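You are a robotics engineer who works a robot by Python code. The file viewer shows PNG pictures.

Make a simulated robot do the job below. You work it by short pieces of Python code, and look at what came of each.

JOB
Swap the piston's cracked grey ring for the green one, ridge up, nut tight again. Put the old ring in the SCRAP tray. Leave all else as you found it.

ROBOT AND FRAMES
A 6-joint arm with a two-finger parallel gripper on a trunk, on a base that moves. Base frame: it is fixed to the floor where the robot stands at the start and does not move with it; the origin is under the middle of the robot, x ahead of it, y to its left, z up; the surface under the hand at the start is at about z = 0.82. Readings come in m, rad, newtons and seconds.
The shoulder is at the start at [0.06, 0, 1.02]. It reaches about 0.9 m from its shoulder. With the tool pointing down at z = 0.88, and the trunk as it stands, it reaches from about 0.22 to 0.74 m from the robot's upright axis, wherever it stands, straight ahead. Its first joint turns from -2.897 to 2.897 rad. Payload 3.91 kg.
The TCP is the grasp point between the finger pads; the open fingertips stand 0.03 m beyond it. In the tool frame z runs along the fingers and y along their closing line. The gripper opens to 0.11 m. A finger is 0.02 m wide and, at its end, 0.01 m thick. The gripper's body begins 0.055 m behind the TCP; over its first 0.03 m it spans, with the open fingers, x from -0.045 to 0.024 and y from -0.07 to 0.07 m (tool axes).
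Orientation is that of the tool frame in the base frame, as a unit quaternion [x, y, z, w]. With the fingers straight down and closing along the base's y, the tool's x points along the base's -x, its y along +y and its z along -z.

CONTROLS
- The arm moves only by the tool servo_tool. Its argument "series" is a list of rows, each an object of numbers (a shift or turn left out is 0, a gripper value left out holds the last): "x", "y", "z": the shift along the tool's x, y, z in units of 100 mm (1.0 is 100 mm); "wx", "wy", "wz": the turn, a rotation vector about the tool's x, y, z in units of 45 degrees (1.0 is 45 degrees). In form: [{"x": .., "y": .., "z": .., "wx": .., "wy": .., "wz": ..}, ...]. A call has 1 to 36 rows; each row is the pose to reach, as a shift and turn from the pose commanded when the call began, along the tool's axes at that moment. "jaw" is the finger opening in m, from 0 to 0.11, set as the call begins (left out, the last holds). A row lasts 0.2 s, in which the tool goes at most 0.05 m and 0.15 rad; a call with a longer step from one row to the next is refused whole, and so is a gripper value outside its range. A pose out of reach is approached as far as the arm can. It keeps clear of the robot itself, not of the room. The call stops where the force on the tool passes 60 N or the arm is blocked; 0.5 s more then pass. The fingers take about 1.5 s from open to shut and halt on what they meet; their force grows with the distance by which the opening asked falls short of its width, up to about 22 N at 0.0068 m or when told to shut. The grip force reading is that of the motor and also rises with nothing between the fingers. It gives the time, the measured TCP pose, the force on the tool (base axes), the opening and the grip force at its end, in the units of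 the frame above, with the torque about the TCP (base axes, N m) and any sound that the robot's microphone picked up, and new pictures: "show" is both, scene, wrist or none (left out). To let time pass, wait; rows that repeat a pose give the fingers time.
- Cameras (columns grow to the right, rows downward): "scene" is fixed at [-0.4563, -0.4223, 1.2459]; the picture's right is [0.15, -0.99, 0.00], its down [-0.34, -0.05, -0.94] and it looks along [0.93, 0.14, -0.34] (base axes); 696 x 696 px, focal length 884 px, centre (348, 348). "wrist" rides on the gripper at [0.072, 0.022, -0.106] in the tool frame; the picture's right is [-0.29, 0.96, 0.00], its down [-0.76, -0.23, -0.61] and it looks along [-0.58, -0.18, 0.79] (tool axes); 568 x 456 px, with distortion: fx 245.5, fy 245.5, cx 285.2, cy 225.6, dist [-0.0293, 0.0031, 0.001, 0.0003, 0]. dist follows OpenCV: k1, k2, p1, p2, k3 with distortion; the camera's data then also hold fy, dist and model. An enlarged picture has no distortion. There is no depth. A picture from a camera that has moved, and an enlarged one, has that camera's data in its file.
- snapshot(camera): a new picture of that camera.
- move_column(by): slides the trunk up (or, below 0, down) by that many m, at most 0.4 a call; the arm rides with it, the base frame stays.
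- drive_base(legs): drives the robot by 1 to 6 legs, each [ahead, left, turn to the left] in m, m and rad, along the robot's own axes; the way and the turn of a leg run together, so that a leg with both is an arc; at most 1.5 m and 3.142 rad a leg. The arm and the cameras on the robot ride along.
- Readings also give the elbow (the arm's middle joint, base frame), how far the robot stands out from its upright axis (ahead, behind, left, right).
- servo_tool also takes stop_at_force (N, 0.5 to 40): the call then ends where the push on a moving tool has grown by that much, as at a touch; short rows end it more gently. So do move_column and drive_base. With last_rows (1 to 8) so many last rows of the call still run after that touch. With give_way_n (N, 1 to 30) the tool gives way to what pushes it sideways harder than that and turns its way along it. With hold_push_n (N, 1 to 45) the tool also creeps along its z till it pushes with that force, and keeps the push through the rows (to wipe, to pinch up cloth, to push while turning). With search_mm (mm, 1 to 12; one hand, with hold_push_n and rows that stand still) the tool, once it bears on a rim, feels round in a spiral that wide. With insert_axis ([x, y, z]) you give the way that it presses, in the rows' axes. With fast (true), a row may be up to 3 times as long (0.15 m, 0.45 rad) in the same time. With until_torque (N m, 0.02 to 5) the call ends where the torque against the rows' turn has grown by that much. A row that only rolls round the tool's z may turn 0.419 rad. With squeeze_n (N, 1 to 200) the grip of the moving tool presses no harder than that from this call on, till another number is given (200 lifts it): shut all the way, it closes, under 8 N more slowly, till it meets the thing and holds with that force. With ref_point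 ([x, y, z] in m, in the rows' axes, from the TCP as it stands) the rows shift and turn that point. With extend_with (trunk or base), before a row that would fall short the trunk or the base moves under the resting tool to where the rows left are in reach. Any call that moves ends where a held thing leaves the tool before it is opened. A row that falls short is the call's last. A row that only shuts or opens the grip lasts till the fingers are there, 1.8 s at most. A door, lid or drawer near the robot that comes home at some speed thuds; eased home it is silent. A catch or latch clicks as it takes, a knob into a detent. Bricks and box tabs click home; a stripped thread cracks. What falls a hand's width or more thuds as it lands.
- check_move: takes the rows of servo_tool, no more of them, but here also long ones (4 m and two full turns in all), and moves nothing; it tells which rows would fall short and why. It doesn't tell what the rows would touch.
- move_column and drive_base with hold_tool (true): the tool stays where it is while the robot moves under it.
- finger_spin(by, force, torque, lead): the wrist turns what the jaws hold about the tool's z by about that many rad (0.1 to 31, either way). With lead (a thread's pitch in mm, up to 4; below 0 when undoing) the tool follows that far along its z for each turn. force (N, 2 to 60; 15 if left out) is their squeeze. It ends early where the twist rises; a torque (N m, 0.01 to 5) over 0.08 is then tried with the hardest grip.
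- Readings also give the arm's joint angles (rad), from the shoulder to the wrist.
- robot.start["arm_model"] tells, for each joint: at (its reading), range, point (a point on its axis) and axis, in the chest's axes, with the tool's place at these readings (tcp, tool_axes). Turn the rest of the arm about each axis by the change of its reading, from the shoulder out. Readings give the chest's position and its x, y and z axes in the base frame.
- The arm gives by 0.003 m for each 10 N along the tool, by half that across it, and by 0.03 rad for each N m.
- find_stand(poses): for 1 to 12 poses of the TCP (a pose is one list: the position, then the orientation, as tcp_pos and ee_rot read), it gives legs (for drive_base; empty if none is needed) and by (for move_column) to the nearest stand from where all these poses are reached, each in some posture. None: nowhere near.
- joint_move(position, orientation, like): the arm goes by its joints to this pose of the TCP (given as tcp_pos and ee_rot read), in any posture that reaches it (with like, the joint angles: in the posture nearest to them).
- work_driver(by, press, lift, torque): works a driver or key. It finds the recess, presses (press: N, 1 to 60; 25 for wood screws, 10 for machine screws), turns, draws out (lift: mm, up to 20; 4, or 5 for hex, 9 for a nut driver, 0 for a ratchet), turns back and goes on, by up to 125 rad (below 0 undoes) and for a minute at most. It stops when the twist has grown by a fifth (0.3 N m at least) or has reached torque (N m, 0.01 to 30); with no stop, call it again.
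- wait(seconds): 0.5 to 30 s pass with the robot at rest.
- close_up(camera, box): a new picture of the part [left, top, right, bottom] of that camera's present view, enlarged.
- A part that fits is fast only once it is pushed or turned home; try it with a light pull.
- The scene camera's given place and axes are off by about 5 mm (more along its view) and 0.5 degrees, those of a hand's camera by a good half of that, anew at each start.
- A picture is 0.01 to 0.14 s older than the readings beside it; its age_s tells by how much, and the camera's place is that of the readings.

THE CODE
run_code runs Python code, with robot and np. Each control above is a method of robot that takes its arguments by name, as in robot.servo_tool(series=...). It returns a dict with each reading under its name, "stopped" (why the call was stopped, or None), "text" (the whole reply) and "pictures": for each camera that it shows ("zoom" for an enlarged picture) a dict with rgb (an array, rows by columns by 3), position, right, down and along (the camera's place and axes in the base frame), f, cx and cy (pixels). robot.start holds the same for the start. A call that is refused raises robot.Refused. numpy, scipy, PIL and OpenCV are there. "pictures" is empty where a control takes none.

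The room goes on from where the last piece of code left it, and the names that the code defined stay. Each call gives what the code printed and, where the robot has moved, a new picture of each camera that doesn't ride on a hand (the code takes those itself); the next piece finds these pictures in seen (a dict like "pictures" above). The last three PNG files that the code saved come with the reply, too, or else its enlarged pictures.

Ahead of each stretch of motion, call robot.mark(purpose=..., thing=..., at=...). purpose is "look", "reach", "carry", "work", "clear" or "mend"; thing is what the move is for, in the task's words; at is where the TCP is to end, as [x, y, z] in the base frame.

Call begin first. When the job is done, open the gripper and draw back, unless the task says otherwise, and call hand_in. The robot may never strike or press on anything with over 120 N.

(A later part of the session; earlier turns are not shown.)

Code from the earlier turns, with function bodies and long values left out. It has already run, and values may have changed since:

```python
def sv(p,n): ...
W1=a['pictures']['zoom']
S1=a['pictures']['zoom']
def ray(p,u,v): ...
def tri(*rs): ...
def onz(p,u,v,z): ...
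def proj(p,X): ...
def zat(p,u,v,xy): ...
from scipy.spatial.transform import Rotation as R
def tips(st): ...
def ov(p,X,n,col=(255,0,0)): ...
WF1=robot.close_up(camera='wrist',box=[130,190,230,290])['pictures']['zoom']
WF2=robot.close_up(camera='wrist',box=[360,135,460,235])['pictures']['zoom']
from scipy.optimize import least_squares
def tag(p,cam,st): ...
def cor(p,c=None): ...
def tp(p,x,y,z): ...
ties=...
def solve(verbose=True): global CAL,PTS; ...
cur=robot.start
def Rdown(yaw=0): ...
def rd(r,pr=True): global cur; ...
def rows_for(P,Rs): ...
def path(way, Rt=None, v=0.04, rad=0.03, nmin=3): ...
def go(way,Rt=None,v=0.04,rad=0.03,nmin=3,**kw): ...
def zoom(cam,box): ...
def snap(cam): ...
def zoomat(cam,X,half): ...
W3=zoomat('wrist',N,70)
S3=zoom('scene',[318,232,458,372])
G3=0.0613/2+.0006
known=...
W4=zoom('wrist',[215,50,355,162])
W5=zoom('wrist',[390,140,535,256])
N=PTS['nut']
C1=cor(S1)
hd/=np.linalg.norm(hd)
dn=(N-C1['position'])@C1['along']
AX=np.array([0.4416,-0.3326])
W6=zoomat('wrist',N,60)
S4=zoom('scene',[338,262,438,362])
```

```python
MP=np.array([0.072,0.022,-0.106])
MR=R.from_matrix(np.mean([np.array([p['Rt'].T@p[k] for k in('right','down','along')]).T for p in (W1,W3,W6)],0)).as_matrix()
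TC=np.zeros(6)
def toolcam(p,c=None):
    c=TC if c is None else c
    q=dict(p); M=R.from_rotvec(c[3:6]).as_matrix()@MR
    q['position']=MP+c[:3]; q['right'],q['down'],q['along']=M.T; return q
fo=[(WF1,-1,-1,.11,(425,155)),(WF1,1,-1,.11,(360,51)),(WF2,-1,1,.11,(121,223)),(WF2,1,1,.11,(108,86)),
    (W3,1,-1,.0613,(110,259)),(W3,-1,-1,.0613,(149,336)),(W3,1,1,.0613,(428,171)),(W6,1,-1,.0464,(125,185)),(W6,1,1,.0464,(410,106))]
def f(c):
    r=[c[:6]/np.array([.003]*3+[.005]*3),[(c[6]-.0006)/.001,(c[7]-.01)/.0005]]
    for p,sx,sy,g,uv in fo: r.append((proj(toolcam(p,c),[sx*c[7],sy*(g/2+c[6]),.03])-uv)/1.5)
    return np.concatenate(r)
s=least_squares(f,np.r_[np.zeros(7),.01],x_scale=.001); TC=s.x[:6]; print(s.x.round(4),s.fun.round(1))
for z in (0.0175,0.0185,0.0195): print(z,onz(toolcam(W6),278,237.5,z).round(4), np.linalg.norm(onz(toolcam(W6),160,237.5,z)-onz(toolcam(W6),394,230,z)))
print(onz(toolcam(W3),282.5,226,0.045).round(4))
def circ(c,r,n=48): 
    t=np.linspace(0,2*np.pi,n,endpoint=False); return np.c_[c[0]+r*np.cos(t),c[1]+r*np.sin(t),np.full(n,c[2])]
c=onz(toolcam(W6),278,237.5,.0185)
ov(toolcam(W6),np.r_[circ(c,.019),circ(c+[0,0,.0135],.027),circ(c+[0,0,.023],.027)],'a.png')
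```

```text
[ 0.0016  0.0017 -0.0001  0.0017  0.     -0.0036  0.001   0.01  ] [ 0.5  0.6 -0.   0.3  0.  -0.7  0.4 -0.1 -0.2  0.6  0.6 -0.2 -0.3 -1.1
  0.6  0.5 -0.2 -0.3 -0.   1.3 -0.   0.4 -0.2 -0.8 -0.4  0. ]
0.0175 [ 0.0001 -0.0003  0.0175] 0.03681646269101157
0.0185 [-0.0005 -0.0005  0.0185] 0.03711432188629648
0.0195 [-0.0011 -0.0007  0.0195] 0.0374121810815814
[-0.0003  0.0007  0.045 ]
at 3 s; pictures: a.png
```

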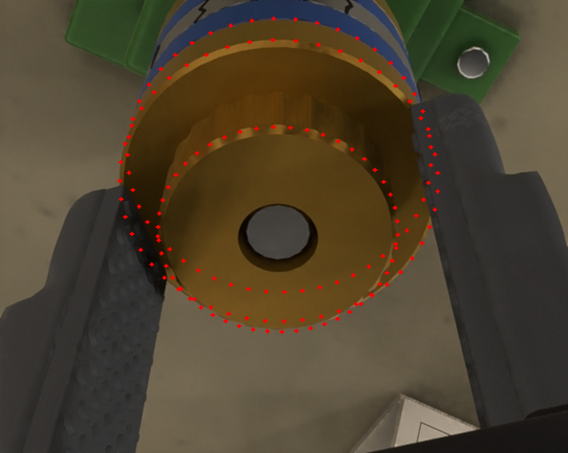

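```python
robot.mark(purpose='work',thing='piston nut (unscrew)',at=[0.4412,-0.3330,0.9895])
r=rd(robot.finger_spin(by=-6.28,force=20,torque=1.5,lead=-2.5)); print(r['text'])
S5=zoom('scene',[338,262,438,362]); sv(S5,'b.png')
W7=zoomat('wrist',N,60); sv(W7,'a.png')
```

```text
{'clock': 20.2, 'tcp_pos': [0.442, -0.333, 0.9903], 'ee_rot': [0.0, 1.0, -0.002, -0.003], 'wrist_force': [-1.8, -0.1, 0.1], 'torque': [0.04, 0.0, 0.01], 'finger_gap': 0.0574, 'grip_force': 0.1, 'stopped': None} []
clock: 20.2
tcp_pos: [0.442, -0.333, 0.9903]
ee_rot: [0.0, 1.0, -0.002, -0.003]
wrist_force: [-1.8, -0.1, 0.1]
mean force: [-0.45, 0.56, -1.11]
torque: [0.04, 0.0, 0.01]
finger_gap: 0.0574
grip_force: 0.1
joint angles: [0.714, 0.649, 0.0, 1.236, -0.009, 1.255, -0.709]
elbow: [0.2061, -0.1297, 1.3281]
trunk travel left (down, up): [-0.46, 0.13]
robot x, y, heading: [0.0004, 0.0014, 0.002]
stands out: [0.498, 0.296, 0.296, 0.389]
chest position: [0.0003, -0.0006, 1.0212]
chest axes: [[1.0, 0.0, -0.0006], [0.0, 1.0, 0.0004], [0.0006, -0.0004, 1.0]]
fingers rolled: -6.283
strokes: 4
at 20 s; pictures: scene, b.png, a.png
```

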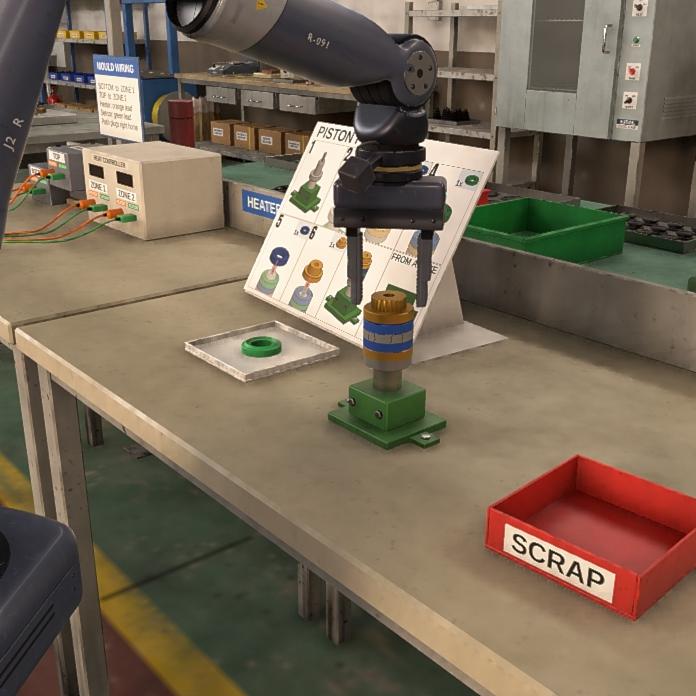

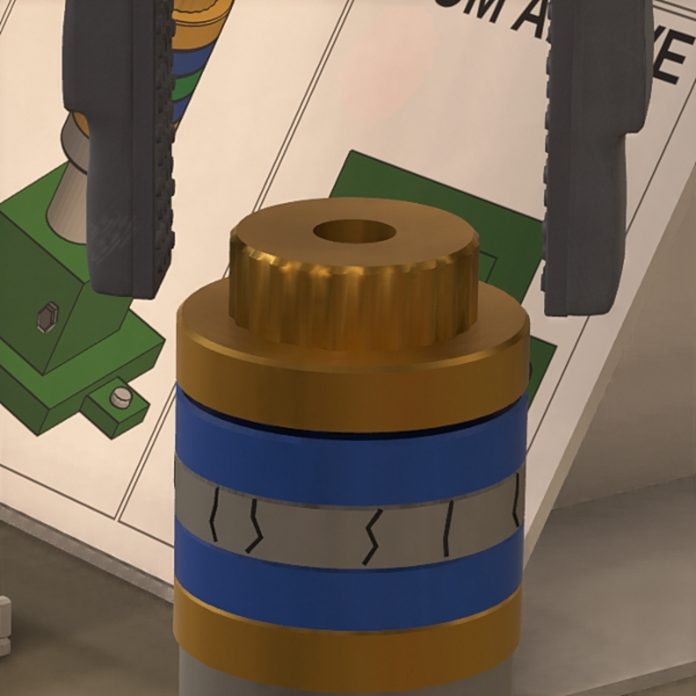

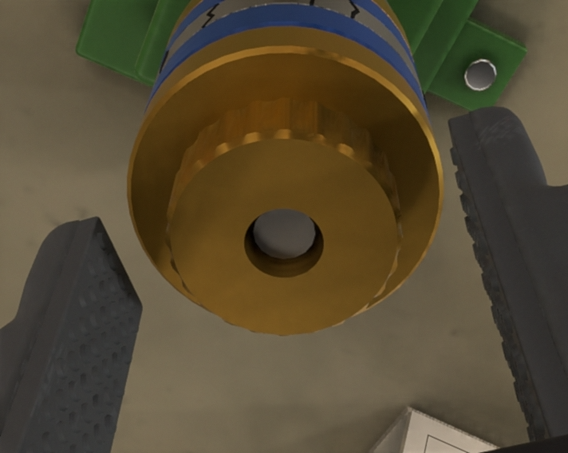

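```python
robot.mark(purpose='work',thing='piston nut (unscrew)',at=[0.4412,-0.3330,0.994])
r=rd(robot.finger_spin(by=-12.57,force=18,torque=1.0,lead=-1.75)); print(r['text'][-200:])
S5=zoom('scene',[338,262,438,362]); sv(S5,'b.png')
W7=zoomat('wrist',N,60); sv(W7,'a.png')
```

```text
{'clock': 51.6, 'tcp_pos': [0.4412, -0.3326, 0.9943], 'ee_rot': [-0.003, 1.0, -0.007, -0.003], 'wrist_force': [-1.1, 0.6, -0.1], 'torque': [-0.02, 0.04, 0.01], 'finger_gap': 0.0577, 'grip_force': 0.1, 'stopped': None} []
002]
stands out: [0.498, 0.296, 0.296, 0.388]
chest position: [0.0003, -0.0006, 1.0212]
chest axes: [[1.0, 0.0, -0.0006], [0.0, 1.0, 0.0004], [0.0006, -0.0004, 1.0]]
fingers rolled: -12.566
strokes: 6
at 52 s; pictures: scene, b.png, a.png
```

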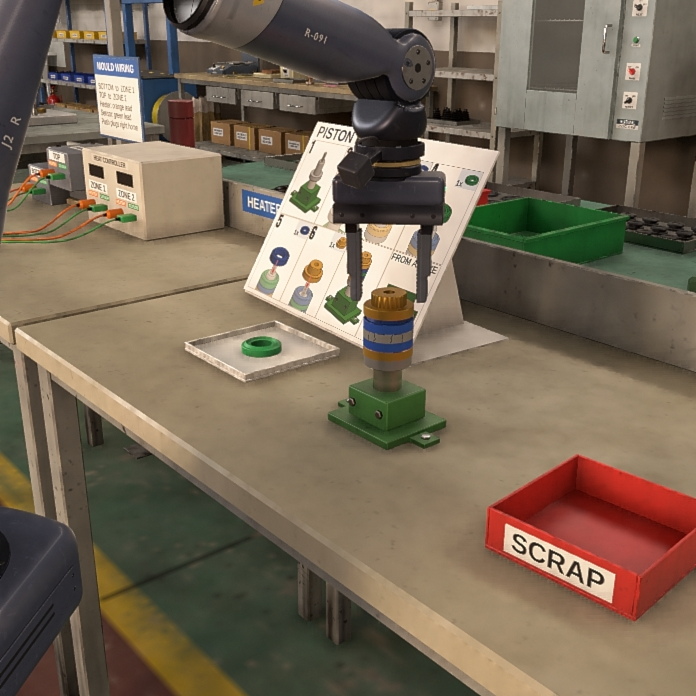

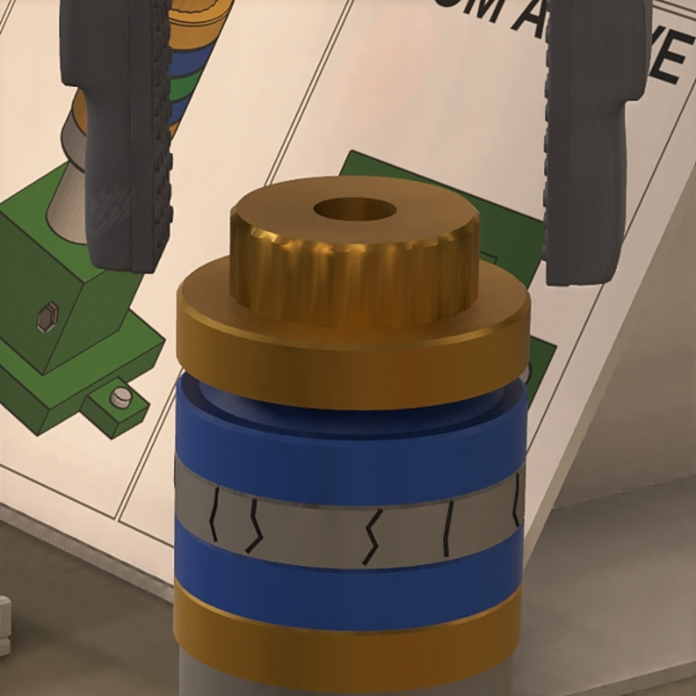

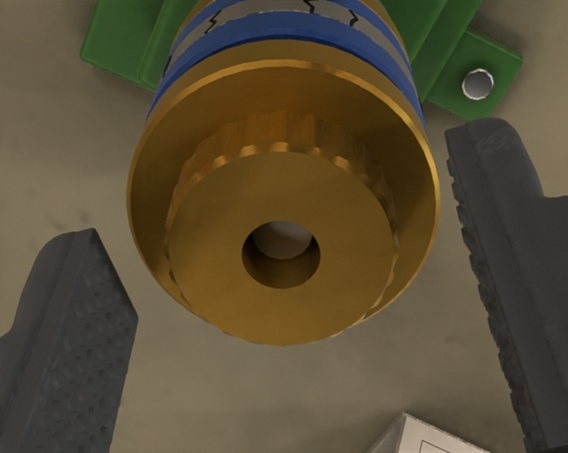

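```python
AX=np.array([0.4412,-0.3330])
robot.mark(purpose='work',thing='piston nut (unscrew)',at=[0.4412,-0.3330,1.001])
go([[AX[0],AX[1],0.9918]],Rdown(0),v=0.012,nmin=2,jaw=0.046)
r=rd(robot.finger_spin(by=-31,force=18,torque=1.0,lead=-1.75)); print(r['text'][-300:])
S5=zoom('scene',[338,262,438,362]); sv(S5,'b.png')
W7=zoomat('wrist',N+[0,0,.012],60); sv(W7,'a.png')
```

```text
{'clock': 52.1, 'tcp_pos': [0.442, -0.3334, 0.9922], 'ee_rot': [-0.004, 1.0, -0.003, 0.0], 'wrist_force': [-0.2, 0.4, 0.2], 'torque': [-0.04, 0.0, 0.02], 'finger_gap': 0.0457, 'grip_force': 0.0, 'stopped': None} []
{'clock': 100.1, 'tcp_pos': [0.4417, -0.3324, 0.999], 'ee_rot': [0.822, -0.569, -0.005, 0.001], 'wrist_force': [-1.2, -0.6, -3.0], 'torque': [0.0, 0.0, -0.02], 'finger_gap': 0.0376, 'grip_force': 17.4, 'stopped': 'it has come off its thread and is still held'} []
0.13]
robot x, y, heading: [0.0004, 0.0014, 0.002]
stands out: [0.504, 0.296, 0.296, 0.434]
chest position: [0.0003, -0.0007, 1.0211]
chest axes: [[1.0, 0.0, -0.0007], [0.0, 1.0, 0.0005], [0.0007, -0.0005, 1.0]]
fingers rolled: -17.628
strokes: 7
stopped: it has come off its thread and is still held
at 100 s; pictures: scene, b.png, a.png
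```

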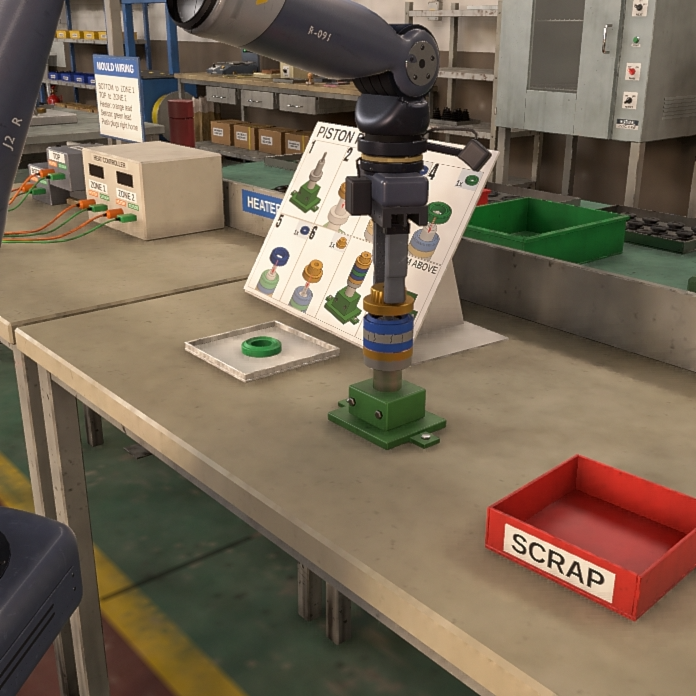

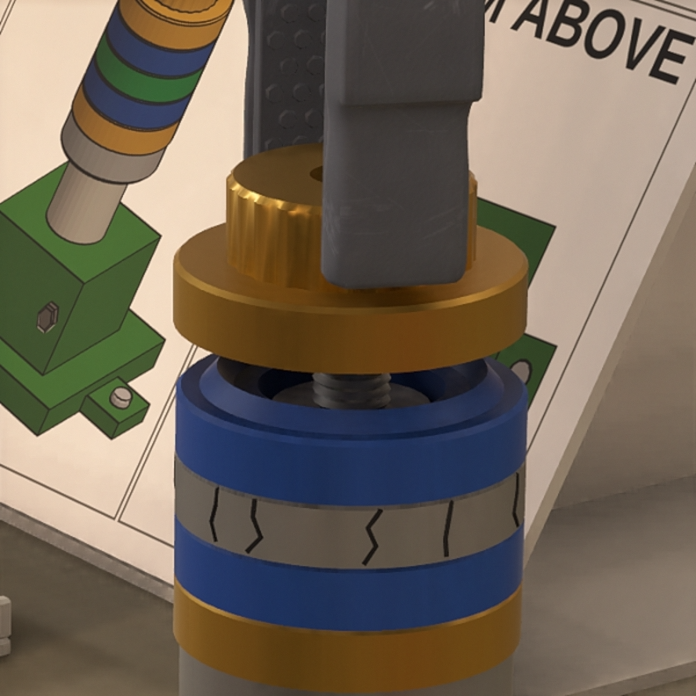

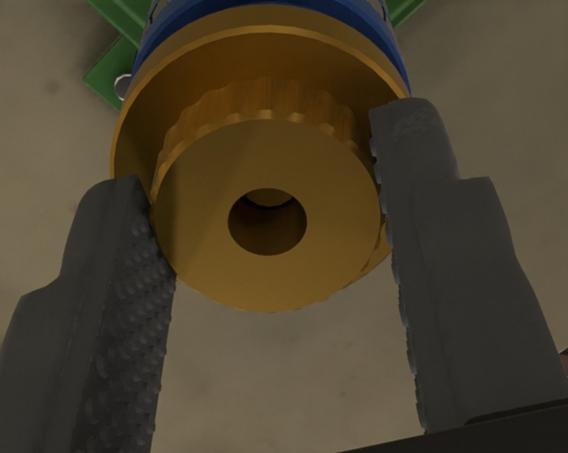

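```python
NUT_OFF=dict(cur); WN=W7
PN=np.array([0.495,-0.470]); PB=np.array([0.412,-0.470])
robot.mark(purpose='carry',thing='piston nut (set aside on the bench)',at=[0.495,-0.47,0.863])
p=np.array(cur['tcp_pos'])
r=go([p+[0,0,0.018]],None,v=0.006,stop_at_force=10)
if r['stopped'] is None:
    p=np.array(cur['tcp_pos'])
    go([p+[0,0,0.022],[PN[0],PN[1],1.035],[PN[0],PN[1],0.875]],Rdown(0),rad=0.04)
S6=zoomat('scene',[PN[0],PN[1],0.845],50); sv(S6,'a.png')
W8=zoomat('wrist',np.array(cur['tcp_pos'])-[0,0,.025],60); sv(W8,'b.png')
S7=zoom('scene',[338,262,438,362]); sv(S7,'c.png')
```

```text
{'clock': 101.4, 'tcp_pos': [0.443, -0.3333, 1.0176], 'ee_rot': [0.822, -0.569, -0.005, 0.0], 'wrist_force': [-0.4, 0.3, -2.5], 'torque': [0.0, -0.02, -0.04], 'finger_gap': 0.0376, 'grip_force': 22.5, 'stopped': None} []
{'clock': 105.7, 'tcp_pos': [0.4943, -0.4704, 0.8753], 'ee_rot': [0.0, 1.0, 0.0, 0.0], 'wrist_force': [0.3, -0.7, -1.5], 'torque': [-0.01, -0.01, 0.01], 'finger_gap': 0.0376, 'grip_force': 21.5, 'stopped': None} []
at 106 s; pictures: scene, a.png, b.png, c.png
```

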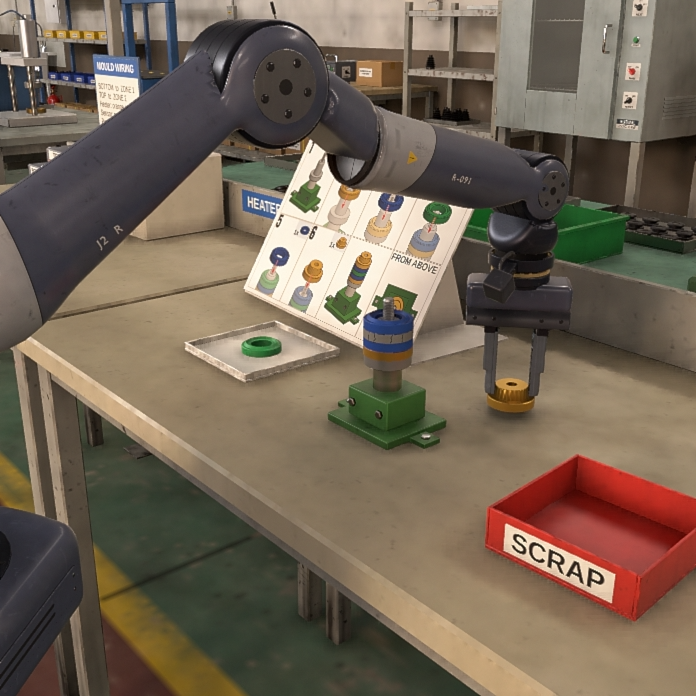

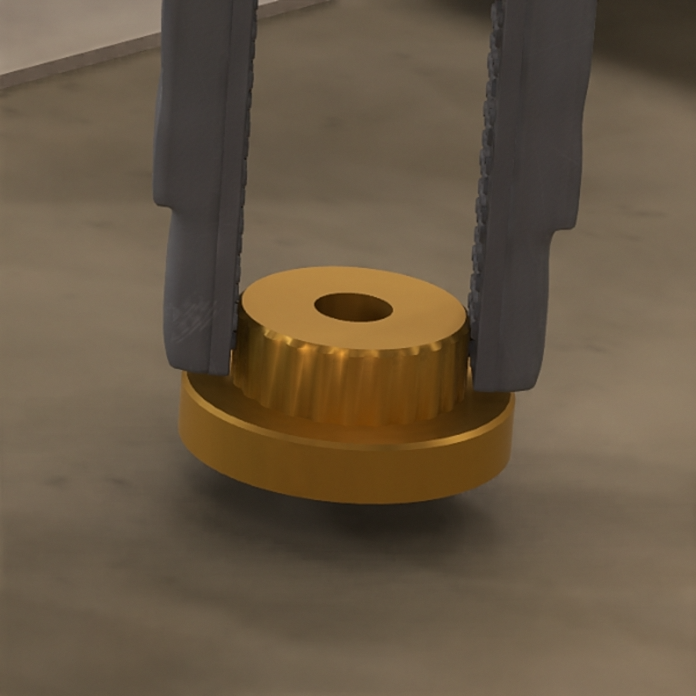

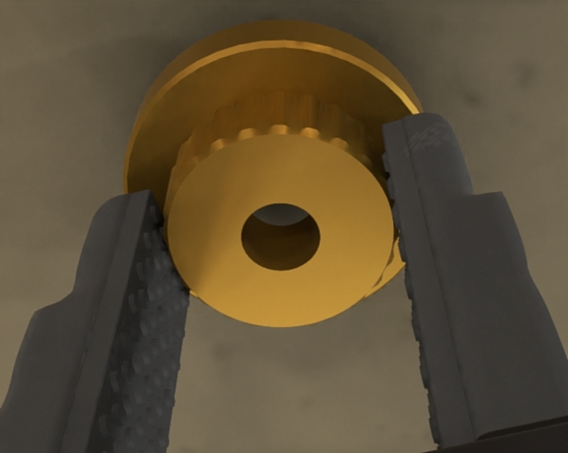

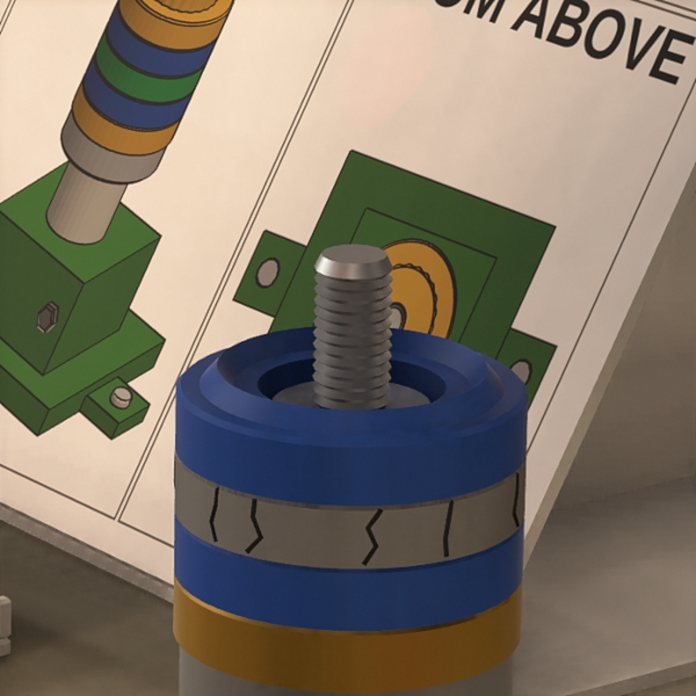

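```python
EST=dict(p=np.array(cur['tcp_pos']),R=R.from_quat(cur['ee_rot']),k=1.0)
def meas():
    w=robot.snapshot(camera='wrist')['pictures']['wrist']
    Rr=R.from_quat(cur['ee_rot'])
    Rc=R.from_matrix(np.array([w[k] for k in('right','down','along')]).T@MR.T)
    Rm=R.concatenate([Rr,Rc]).mean()
    return (np.array(cur['tcp_pos'])+w['position']-Rm.apply(MP))/2,Rm
def reset_est():
    EST['p'],EST['R']=meas(); EST['k']=1.0
def go(way,Rt=None,v=0.04,rad=0.03,nmin=3,**kw):
    global cur
    keep=cur; cur=dict(cur,tcp_pos=EST['p'],ee_rot=EST['R'].as_quat())
    Rt=EST['R'] if Rt is None else Rt
    rows=path(way,Rt,v,rad,nmin); cur=keep
    r=rd(robot.servo_tool(series=rows,**kw))
    if r['stopped'] or 'give_way_n' in kw or 'hold_push_n' in kw: reset_est()
    else:
        pm,Rm=meas(); P=EST['k']+0.15; K=P/(P+1); EST['k']=(1-K)*P
        t=np.array(way[-1],float); EST['p']=t+K*(pm-t); EST['R']=Rt*R.from_rotvec(K*(Rt.inv()*Rm).as_rotvec())
    print('  est',EST['p'].round(4))
    return r
def jaw(g,**kw): return rd(robot.servo_tool(series=[{}],jaw=g,**kw))
reset_est(); print(EST['p'])
robot.mark(purpose='carry',thing='piston nut (set aside on the bench)',at=[0.495,-0.47,0.863])
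r=go([[PN[0],PN[1],0.857]],Rdown(0),v=0.003,stop_at_force=3)
NUT_DOWN=EST['p'].copy()
S6=zoomat('scene',[PN[0],PN[1],0.845],50); sv(S6,'a.png')
```

```text
[ 0.49410572 -0.47065225  0.874728  ]
{'clock': 107.6, 'tcp_pos': [0.4949, -0.4692, 0.8637], 'ee_rot': [0.0, 1.0, 0.001, 0.0], 'wrist_force': [-0.1, 0.8, -2.1], 'torque': [0.01, -0.02, 0.03], 'finger_gap': 0.0376, 'grip_force': 22.4, 'stopped': "stopped in row 7: the force on the tool changed by as much as was asked; the commanded pose now lies on the row's line, as far along as the tool got"} []
  est [ 0.4953 -0.4695  0.8638]
at 108 s; pictures: scene, a.png
```

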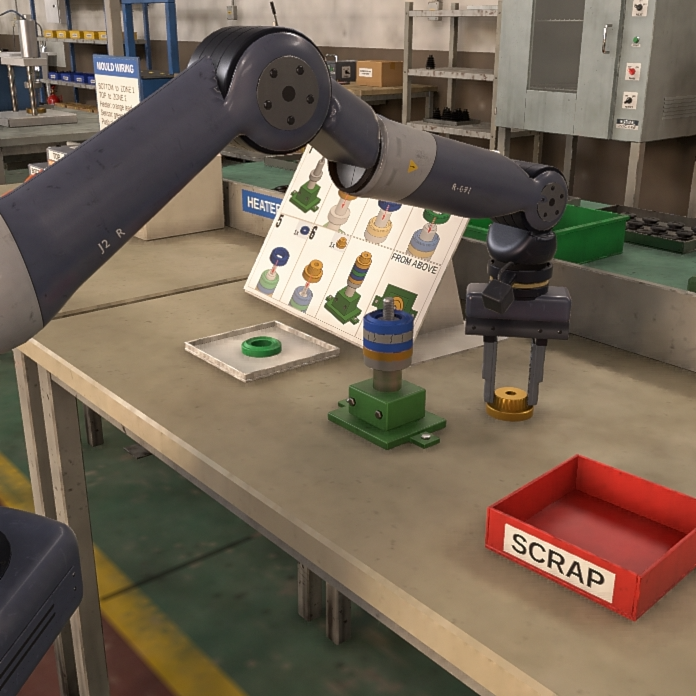

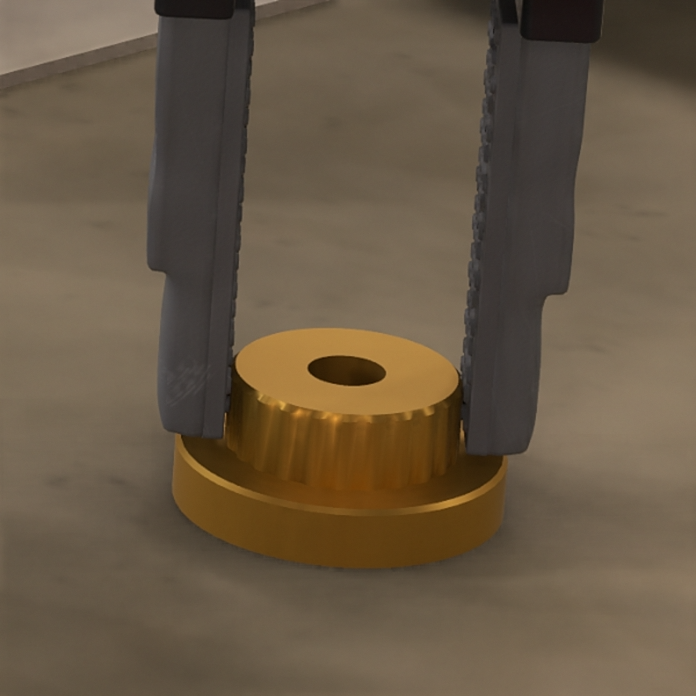

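```python
robot.mark(purpose='clear',thing='piston nut',at=[0.495,-0.47,0.864])
jaw(0.068)
robot.mark(purpose='reach',thing='top blue ring',at=[0.4413,-0.333,0.9668])
AX=np.array([0.4413,-0.3330])
go([[PN[0],PN[1],1.025],[AX[0],AX[1],1.025],[AX[0],AX[1],0.9668]],Rdown(0),rad=0.045)
S8=zoom('scene',[338,262,438,362]); sv(S8,'a.png')
W9=zoomat('wrist',EST['p']-[0,0,.025],60); sv(W9,'b.png')
ov(toolcam(W9),np.r_[circ([0,0,.0218],.027),circ([0,0,.0218],.0144),circ([0,0,.001],.005,16)],'c.png')
```

```text
{'clock': 108.4, 'tcp_pos': [0.4945, -0.4691, 0.8639], 'ee_rot': [0.0, 1.0, 0.001, 0.0], 'wrist_force': [-0.2, 0.0, 0.2], 'torque': [0.0, -0.04, -0.03], 'finger_gap': 0.0676, 'grip_force': 0.1, 'stopped': None} []
{'clock': 111.1, 'tcp_pos': [0.4403, -0.332, 0.9664], 'ee_rot': [0.0, 1.0, 0.0, 0.001], 'wrist_force': [0.0, -0.5, 0.4], 'torque': [-0.03, -0.02, -0.02], 'finger_gap': 0.0676, 'grip_force': 0.0, 'stopped': None} []
  est [ 0.4412 -0.3324  0.9665]
at 111 s; pictures: scene, a.png, b.png, c.png
```

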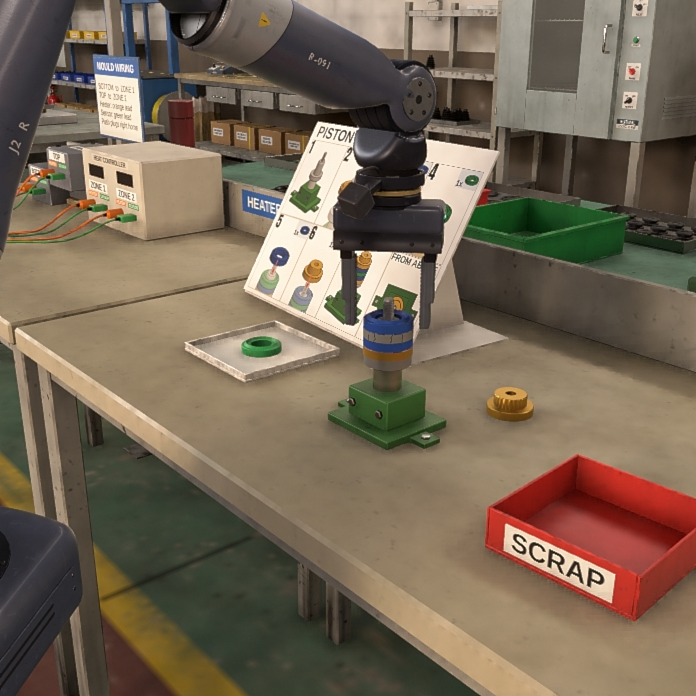

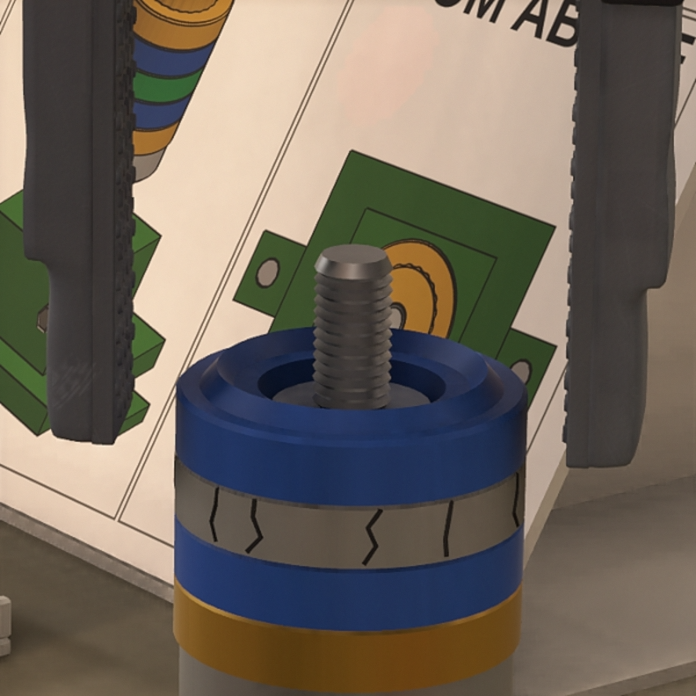

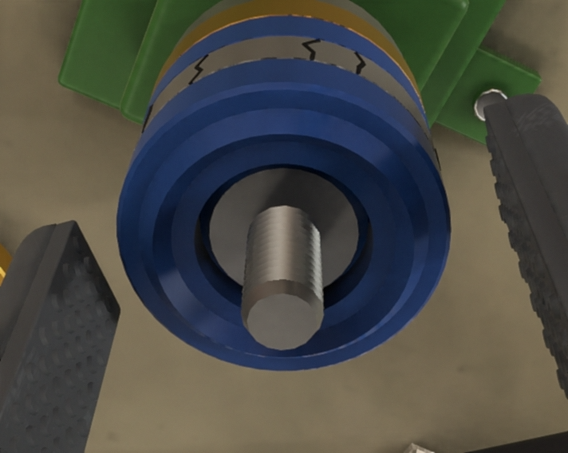

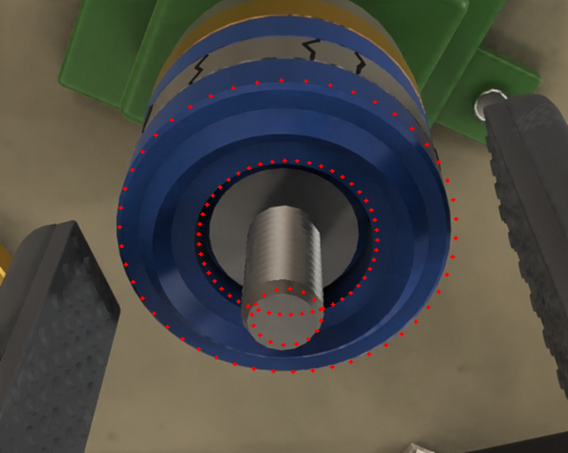

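```python
r=go([[AX[0],AX[1],0.9663]],Rdown(0),nmin=1,v=.01,jaw=0.058)
r=jaw(0.0,squeeze_n=15)
BLUE_ON=EST['p'].copy()
robot.mark(purpose='carry',thing='top blue ring (set aside on the bench)',at=[0.412,-0.47,0.852])
r=go([EST['p']+[0,0,0.012]],Rdown(0),v=0.006,stop_at_force=12)
S8=zoom('scene',[338,262,438,362]); sv(S8,'a.png')
W10=zoomat('wrist',EST['p']-[0,0,.025],60); sv(W10,'b.png')
```

```text
{'clock': 111.7, 'tcp_pos': [0.4399, -0.3325, 0.966], 'ee_rot': [0.0, 1.0, 0.0, 0.0], 'wrist_force': [-0.4, 0.1, 0.5], 'torque': [0.0, 0.01, -0.03], 'finger_gap': 0.0574, 'grip_force': 0.0, 'stopped': None} []
  est [ 0.441  -0.3327  0.9661]
{'clock': 112.5, 'tcp_pos': [0.4408, -0.3324, 0.966], 'ee_rot': [0.0, 1.0, 0.0, 0.0], 'wrist_force': [0.0, -0.8, 1.2], 'torque': [0.04, -0.04, 0.02], 'finger_gap': 0.0523, 'grip_force': 14.1, 'stopped': None} []
{'clock': 113.4, 'tcp_pos': [0.4408, -0.3331, 0.9768], 'ee_rot': [0.0, 1.0, 0.0, 0.0], 'wrist_force': [-0.3, 0.5, 0.4], 'torque': [0.0, 0.02, -0.02], 'finger_gap': 0.0523, 'grip_force': 14.1, 'stopped': None} []
  est [ 0.4407 -0.3333  0.9778]
at 113 s; pictures: scene, a.png, b.png
```

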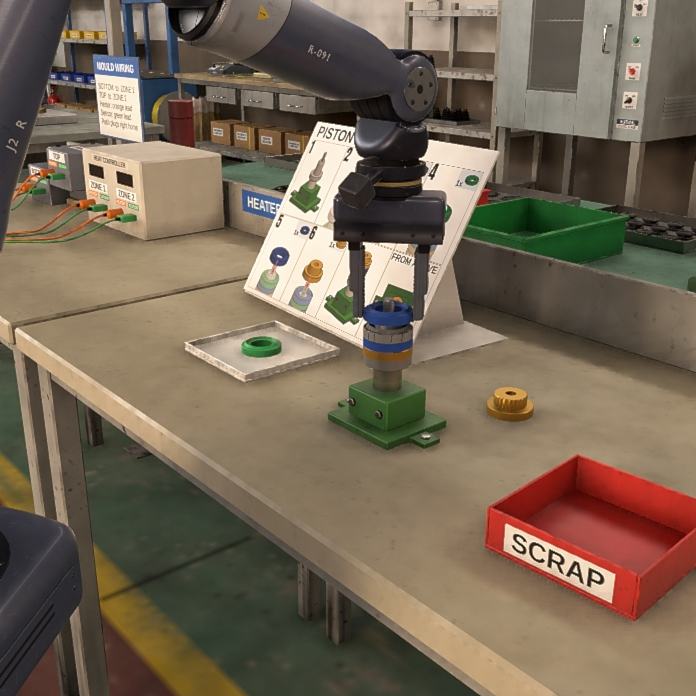

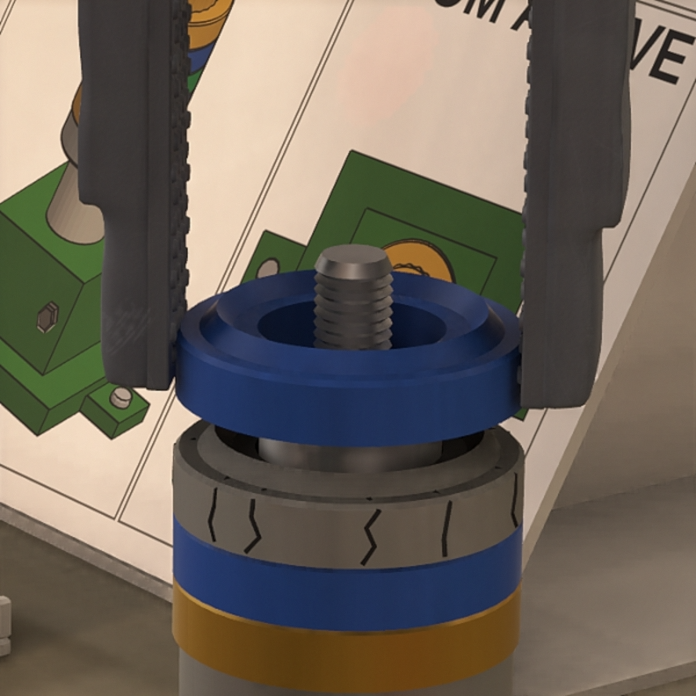

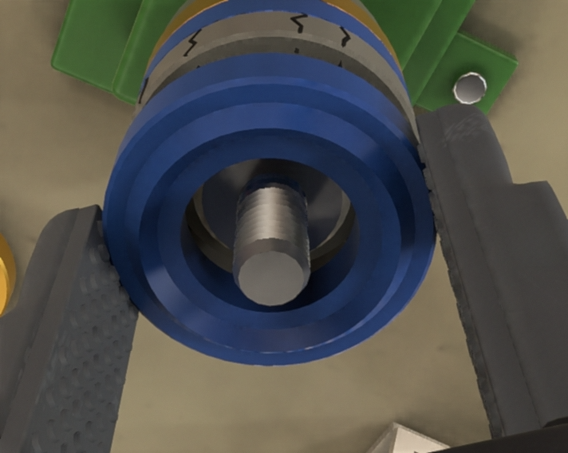

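```python
S8=zoom('scene',[338,262,438,362]); ov(cor(S8),tips(dict(cur,tcp_pos=EST['p'])),'a.png'); print(S8['age_s'],robot.snapshot(camera='scene').get('tcp_pos'),meas()[0])
W10=zoomat('wrist',EST['p']-[0,0,.025],60); sv(W10,'b.png')
go([[AX[0],AX[1],1.03],[PB[0],PB[1],1.03],[PB[0],PB[1],0.862]],Rdown(0),rad=0.03)
r=go([[PB[0],PB[1],0.847]],Rdown(0),v=0.003,stop_at_force=3)
BLUE_DOWN=EST['p'].copy()
import time; time.sleep(0.3)
S6=zoomat('scene',[PB[0],PB[1],0.835],50); sv(S6,'c.png')
```

```text
0.125 None [ 0.44019599 -0.33416239  0.9772679 ]
{'clock': 116.1, 'tcp_pos': [0.4126, -0.469, 0.8616], 'ee_rot': [-0.001, 1.0, -0.004, -0.004], 'wrist_force': [-0.2, -0.4, 0.5], 'torque': [0.01, -0.04, 0.04], 'finger_gap': 0.0325, 'grip_force': 12.5, 'stopped': None} []
  est [ 0.4123 -0.4697  0.8618]
{'clock': 117.7, 'tcp_pos': [0.4134, -0.4692, 0.855], 'ee_rot': [-0.001, 1.0, -0.003, -0.002], 'wrist_force': [0.2, 0.5, -0.9], 'torque': [-0.01, -0.01, -0.01], 'finger_gap': 0.0325, 'grip_force': 12.2, 'stopped': "stopped in row 5: the force on the tool changed by as much as was asked; the commanded pose now lies on the row's line, as far along as the tool got"} []
  est [ 0.414  -0.4698  0.8549]
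at 118 s; pictures: scene, a.png, b.png, c.png
```

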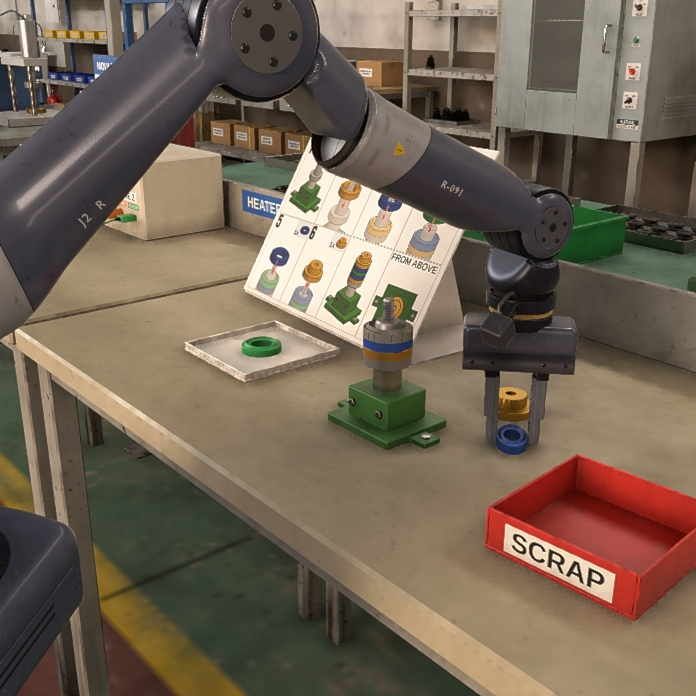

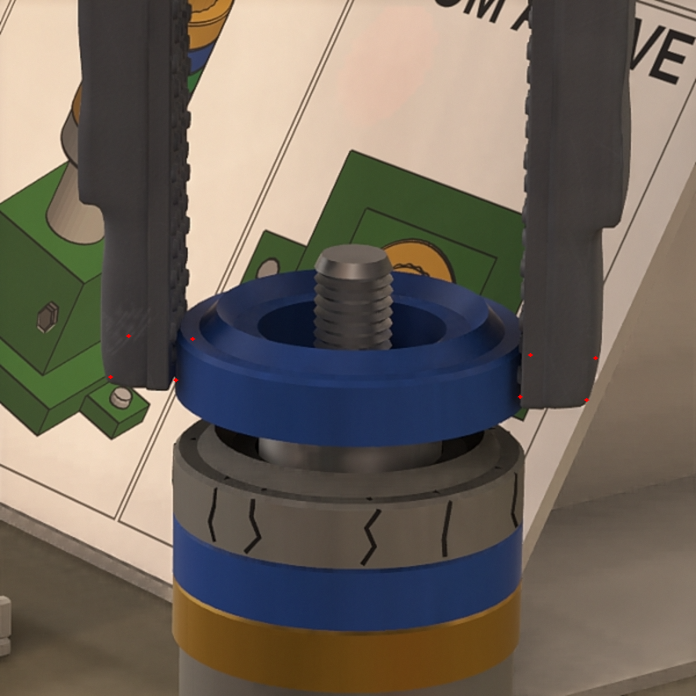

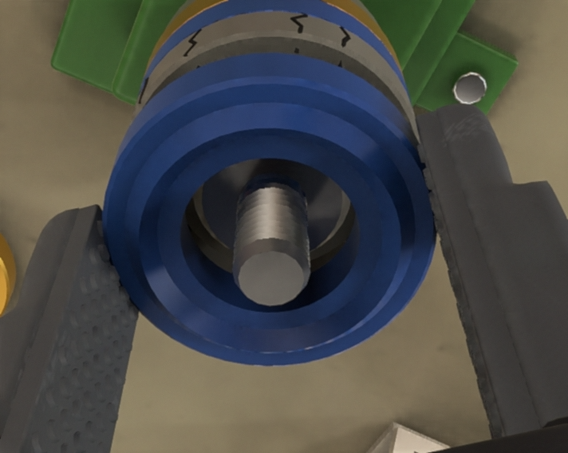

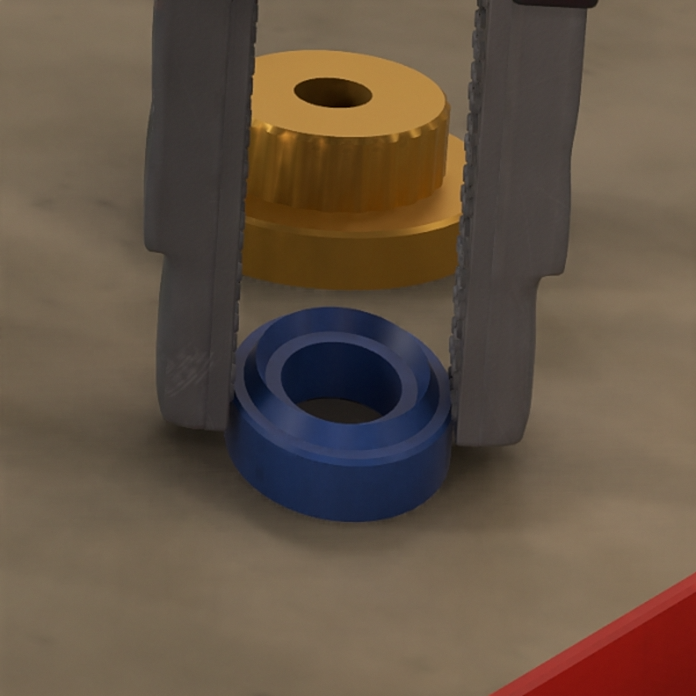

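```python
W11=zoomat('wrist',EST['p']-[0,0,.025],75); sv(W11,'b.png')
C=cor(S6); T=tips(dict(cur,tcp_pos=EST['p']))
t=np.linspace(0,2*np.pi,40)
ov(C,np.r_[T,np.c_[0.4135+.033*np.cos(t),-0.4698+.017*np.sin(t),np.full(40,.8205)]],'a.png')
print(W11['age_s'], robot.snapshot(camera='scene')['text'])
```

```text
0.056 taken
at 118 s; pictures: b.png, a.png
```

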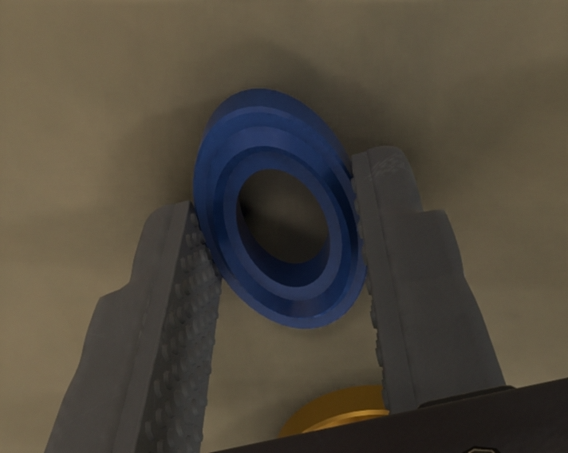

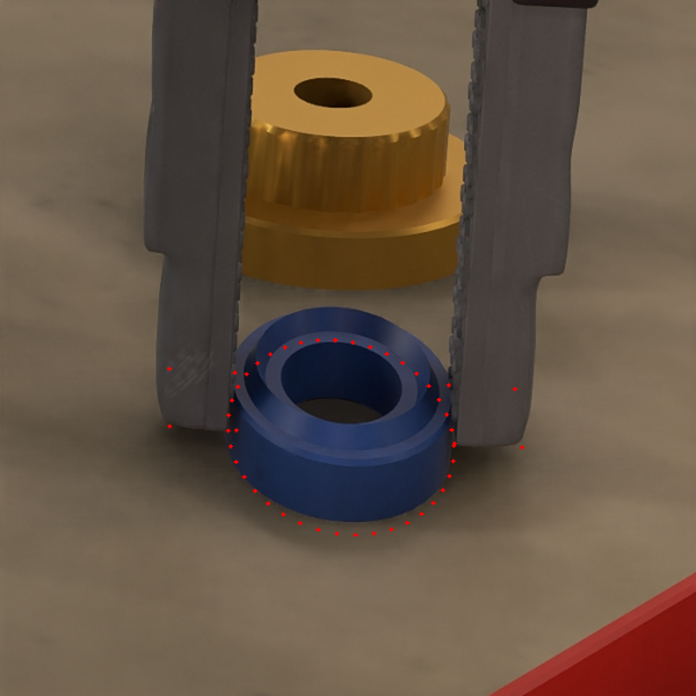

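```python
for z in (.021,.024): 
    a_=onz(toolcam(W11),252,108,z); b_=onz(toolcam(W11),312,328,z); print(z,a_.round(4),b_.round(4))
robot.mark(purpose='clear',thing='top blue ring',at=[0.414,-0.47,0.855])
jaw(0.068)
S6=zoomat('scene',[PB[0],PB[1],0.835],50); ov(cor(S6),circ([.4135,-.4698,.8205],.027),'a.png')
W11=zoomat('wrist',EST['p']-[0,0,.025],75); ov(toolcam(W11),np.r_[circ([0,0,.0245],.027),circ([0,0,.0245],.0144)],'b.png')
```

```text
0.021 [0.0281 0.0028 0.021 ] [-0.023  -0.0003  0.021 ]
0.024 [0.027  0.0023 0.024 ] [-0.0252 -0.0009  0.024 ]
{'clock': 118.4, 'tcp_pos': [0.4125, -0.471, 0.8549], 'ee_rot': [-0.001, 1.0, -0.002, -0.002], 'wrist_force': [-0.3, -0.2, 0.6], 'torque': [-0.01, 0.0, -0.02], 'finger_gap': 0.0684, 'grip_force': 0.0, 'stopped': None} []
at 118 s; pictures: scene, a.png, b.png
```

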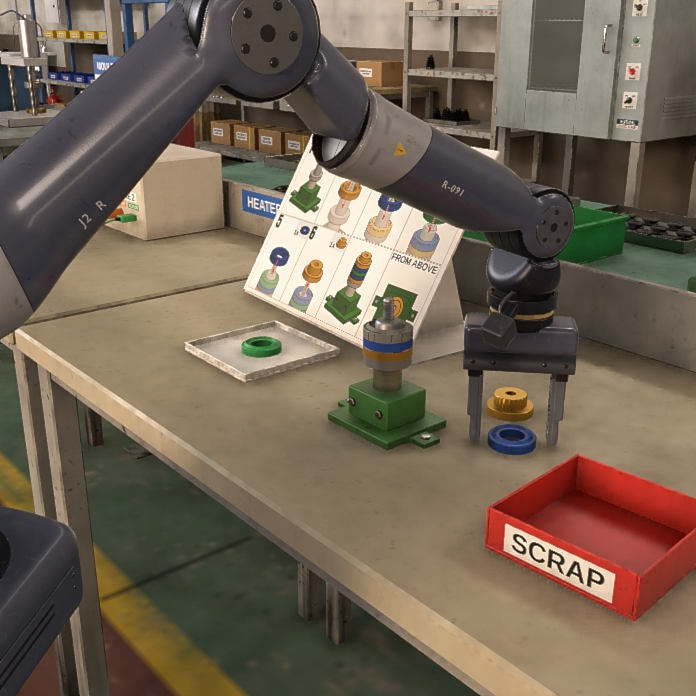

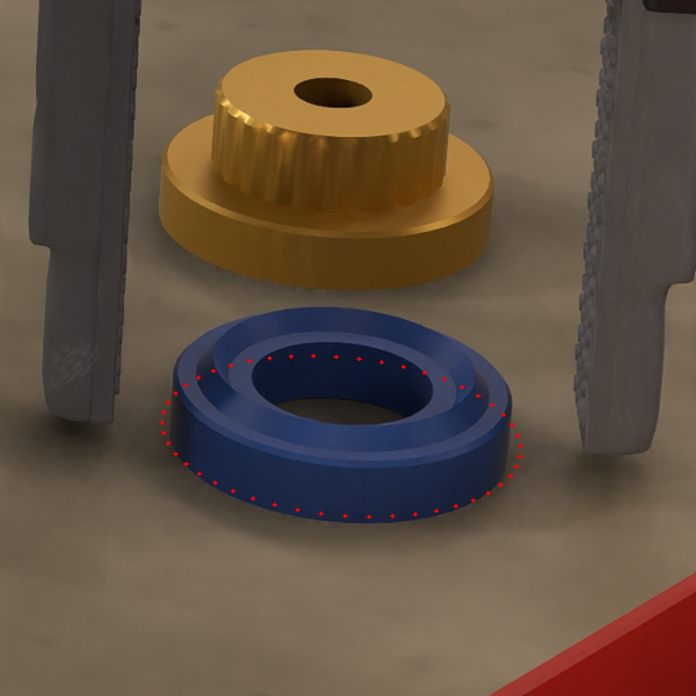

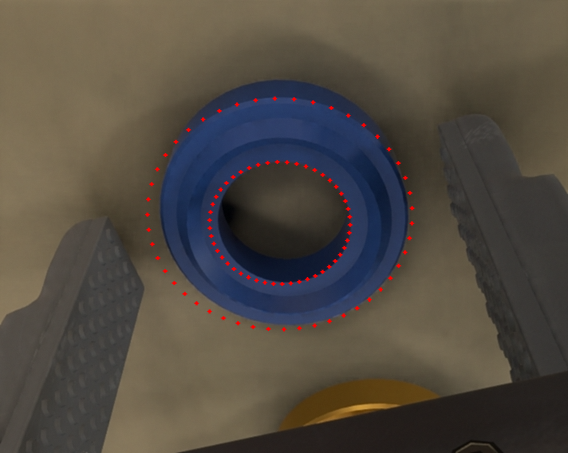

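```python
robot.mark(purpose='reach',thing='cracked grey ring',at=[0.4413,-0.333,0.956])
go([[PB[0],PB[1],1.025],[AX[0],AX[1],1.025],[AX[0],AX[1],0.9565]],Rdown(0),rad=0.045)
S8=zoom('scene',[338,262,438,362]); ov(cor(S8),tips(dict(cur,tcp_pos=EST['p'])),'a.png'); print(S8['age_s'])
W9=zoomat('wrist',EST['p']-[0,0,.025],60)
ov(toolcam(W9),np.r_[circ([0,0,.0218],.027),circ([0,0,.0218],.0144),circ([0,0,-.009],.005,16)],'b.png')
S6=zoomat('scene',[PB[0],PB[1],0.835],50); ov(cor(S6),circ([.4135,-.4698,.8205],.027),'c.png')
```

```text
{'clock': 121.2, 'tcp_pos': [0.4398, -0.3335, 0.9569], 'ee_rot': [-0.001, 1.0, 0.002, -0.002], 'wrist_force': [-0.4, -0.7, 1.3], 'torque': [-0.04, -0.02, 0.0], 'finger_gap': 0.0684, 'grip_force': 0.1, 'stopped': None} []
  est [ 0.4409 -0.3337  0.9565]
0.072
at 121 s; pictures: scene, a.png, b.png, c.png
```

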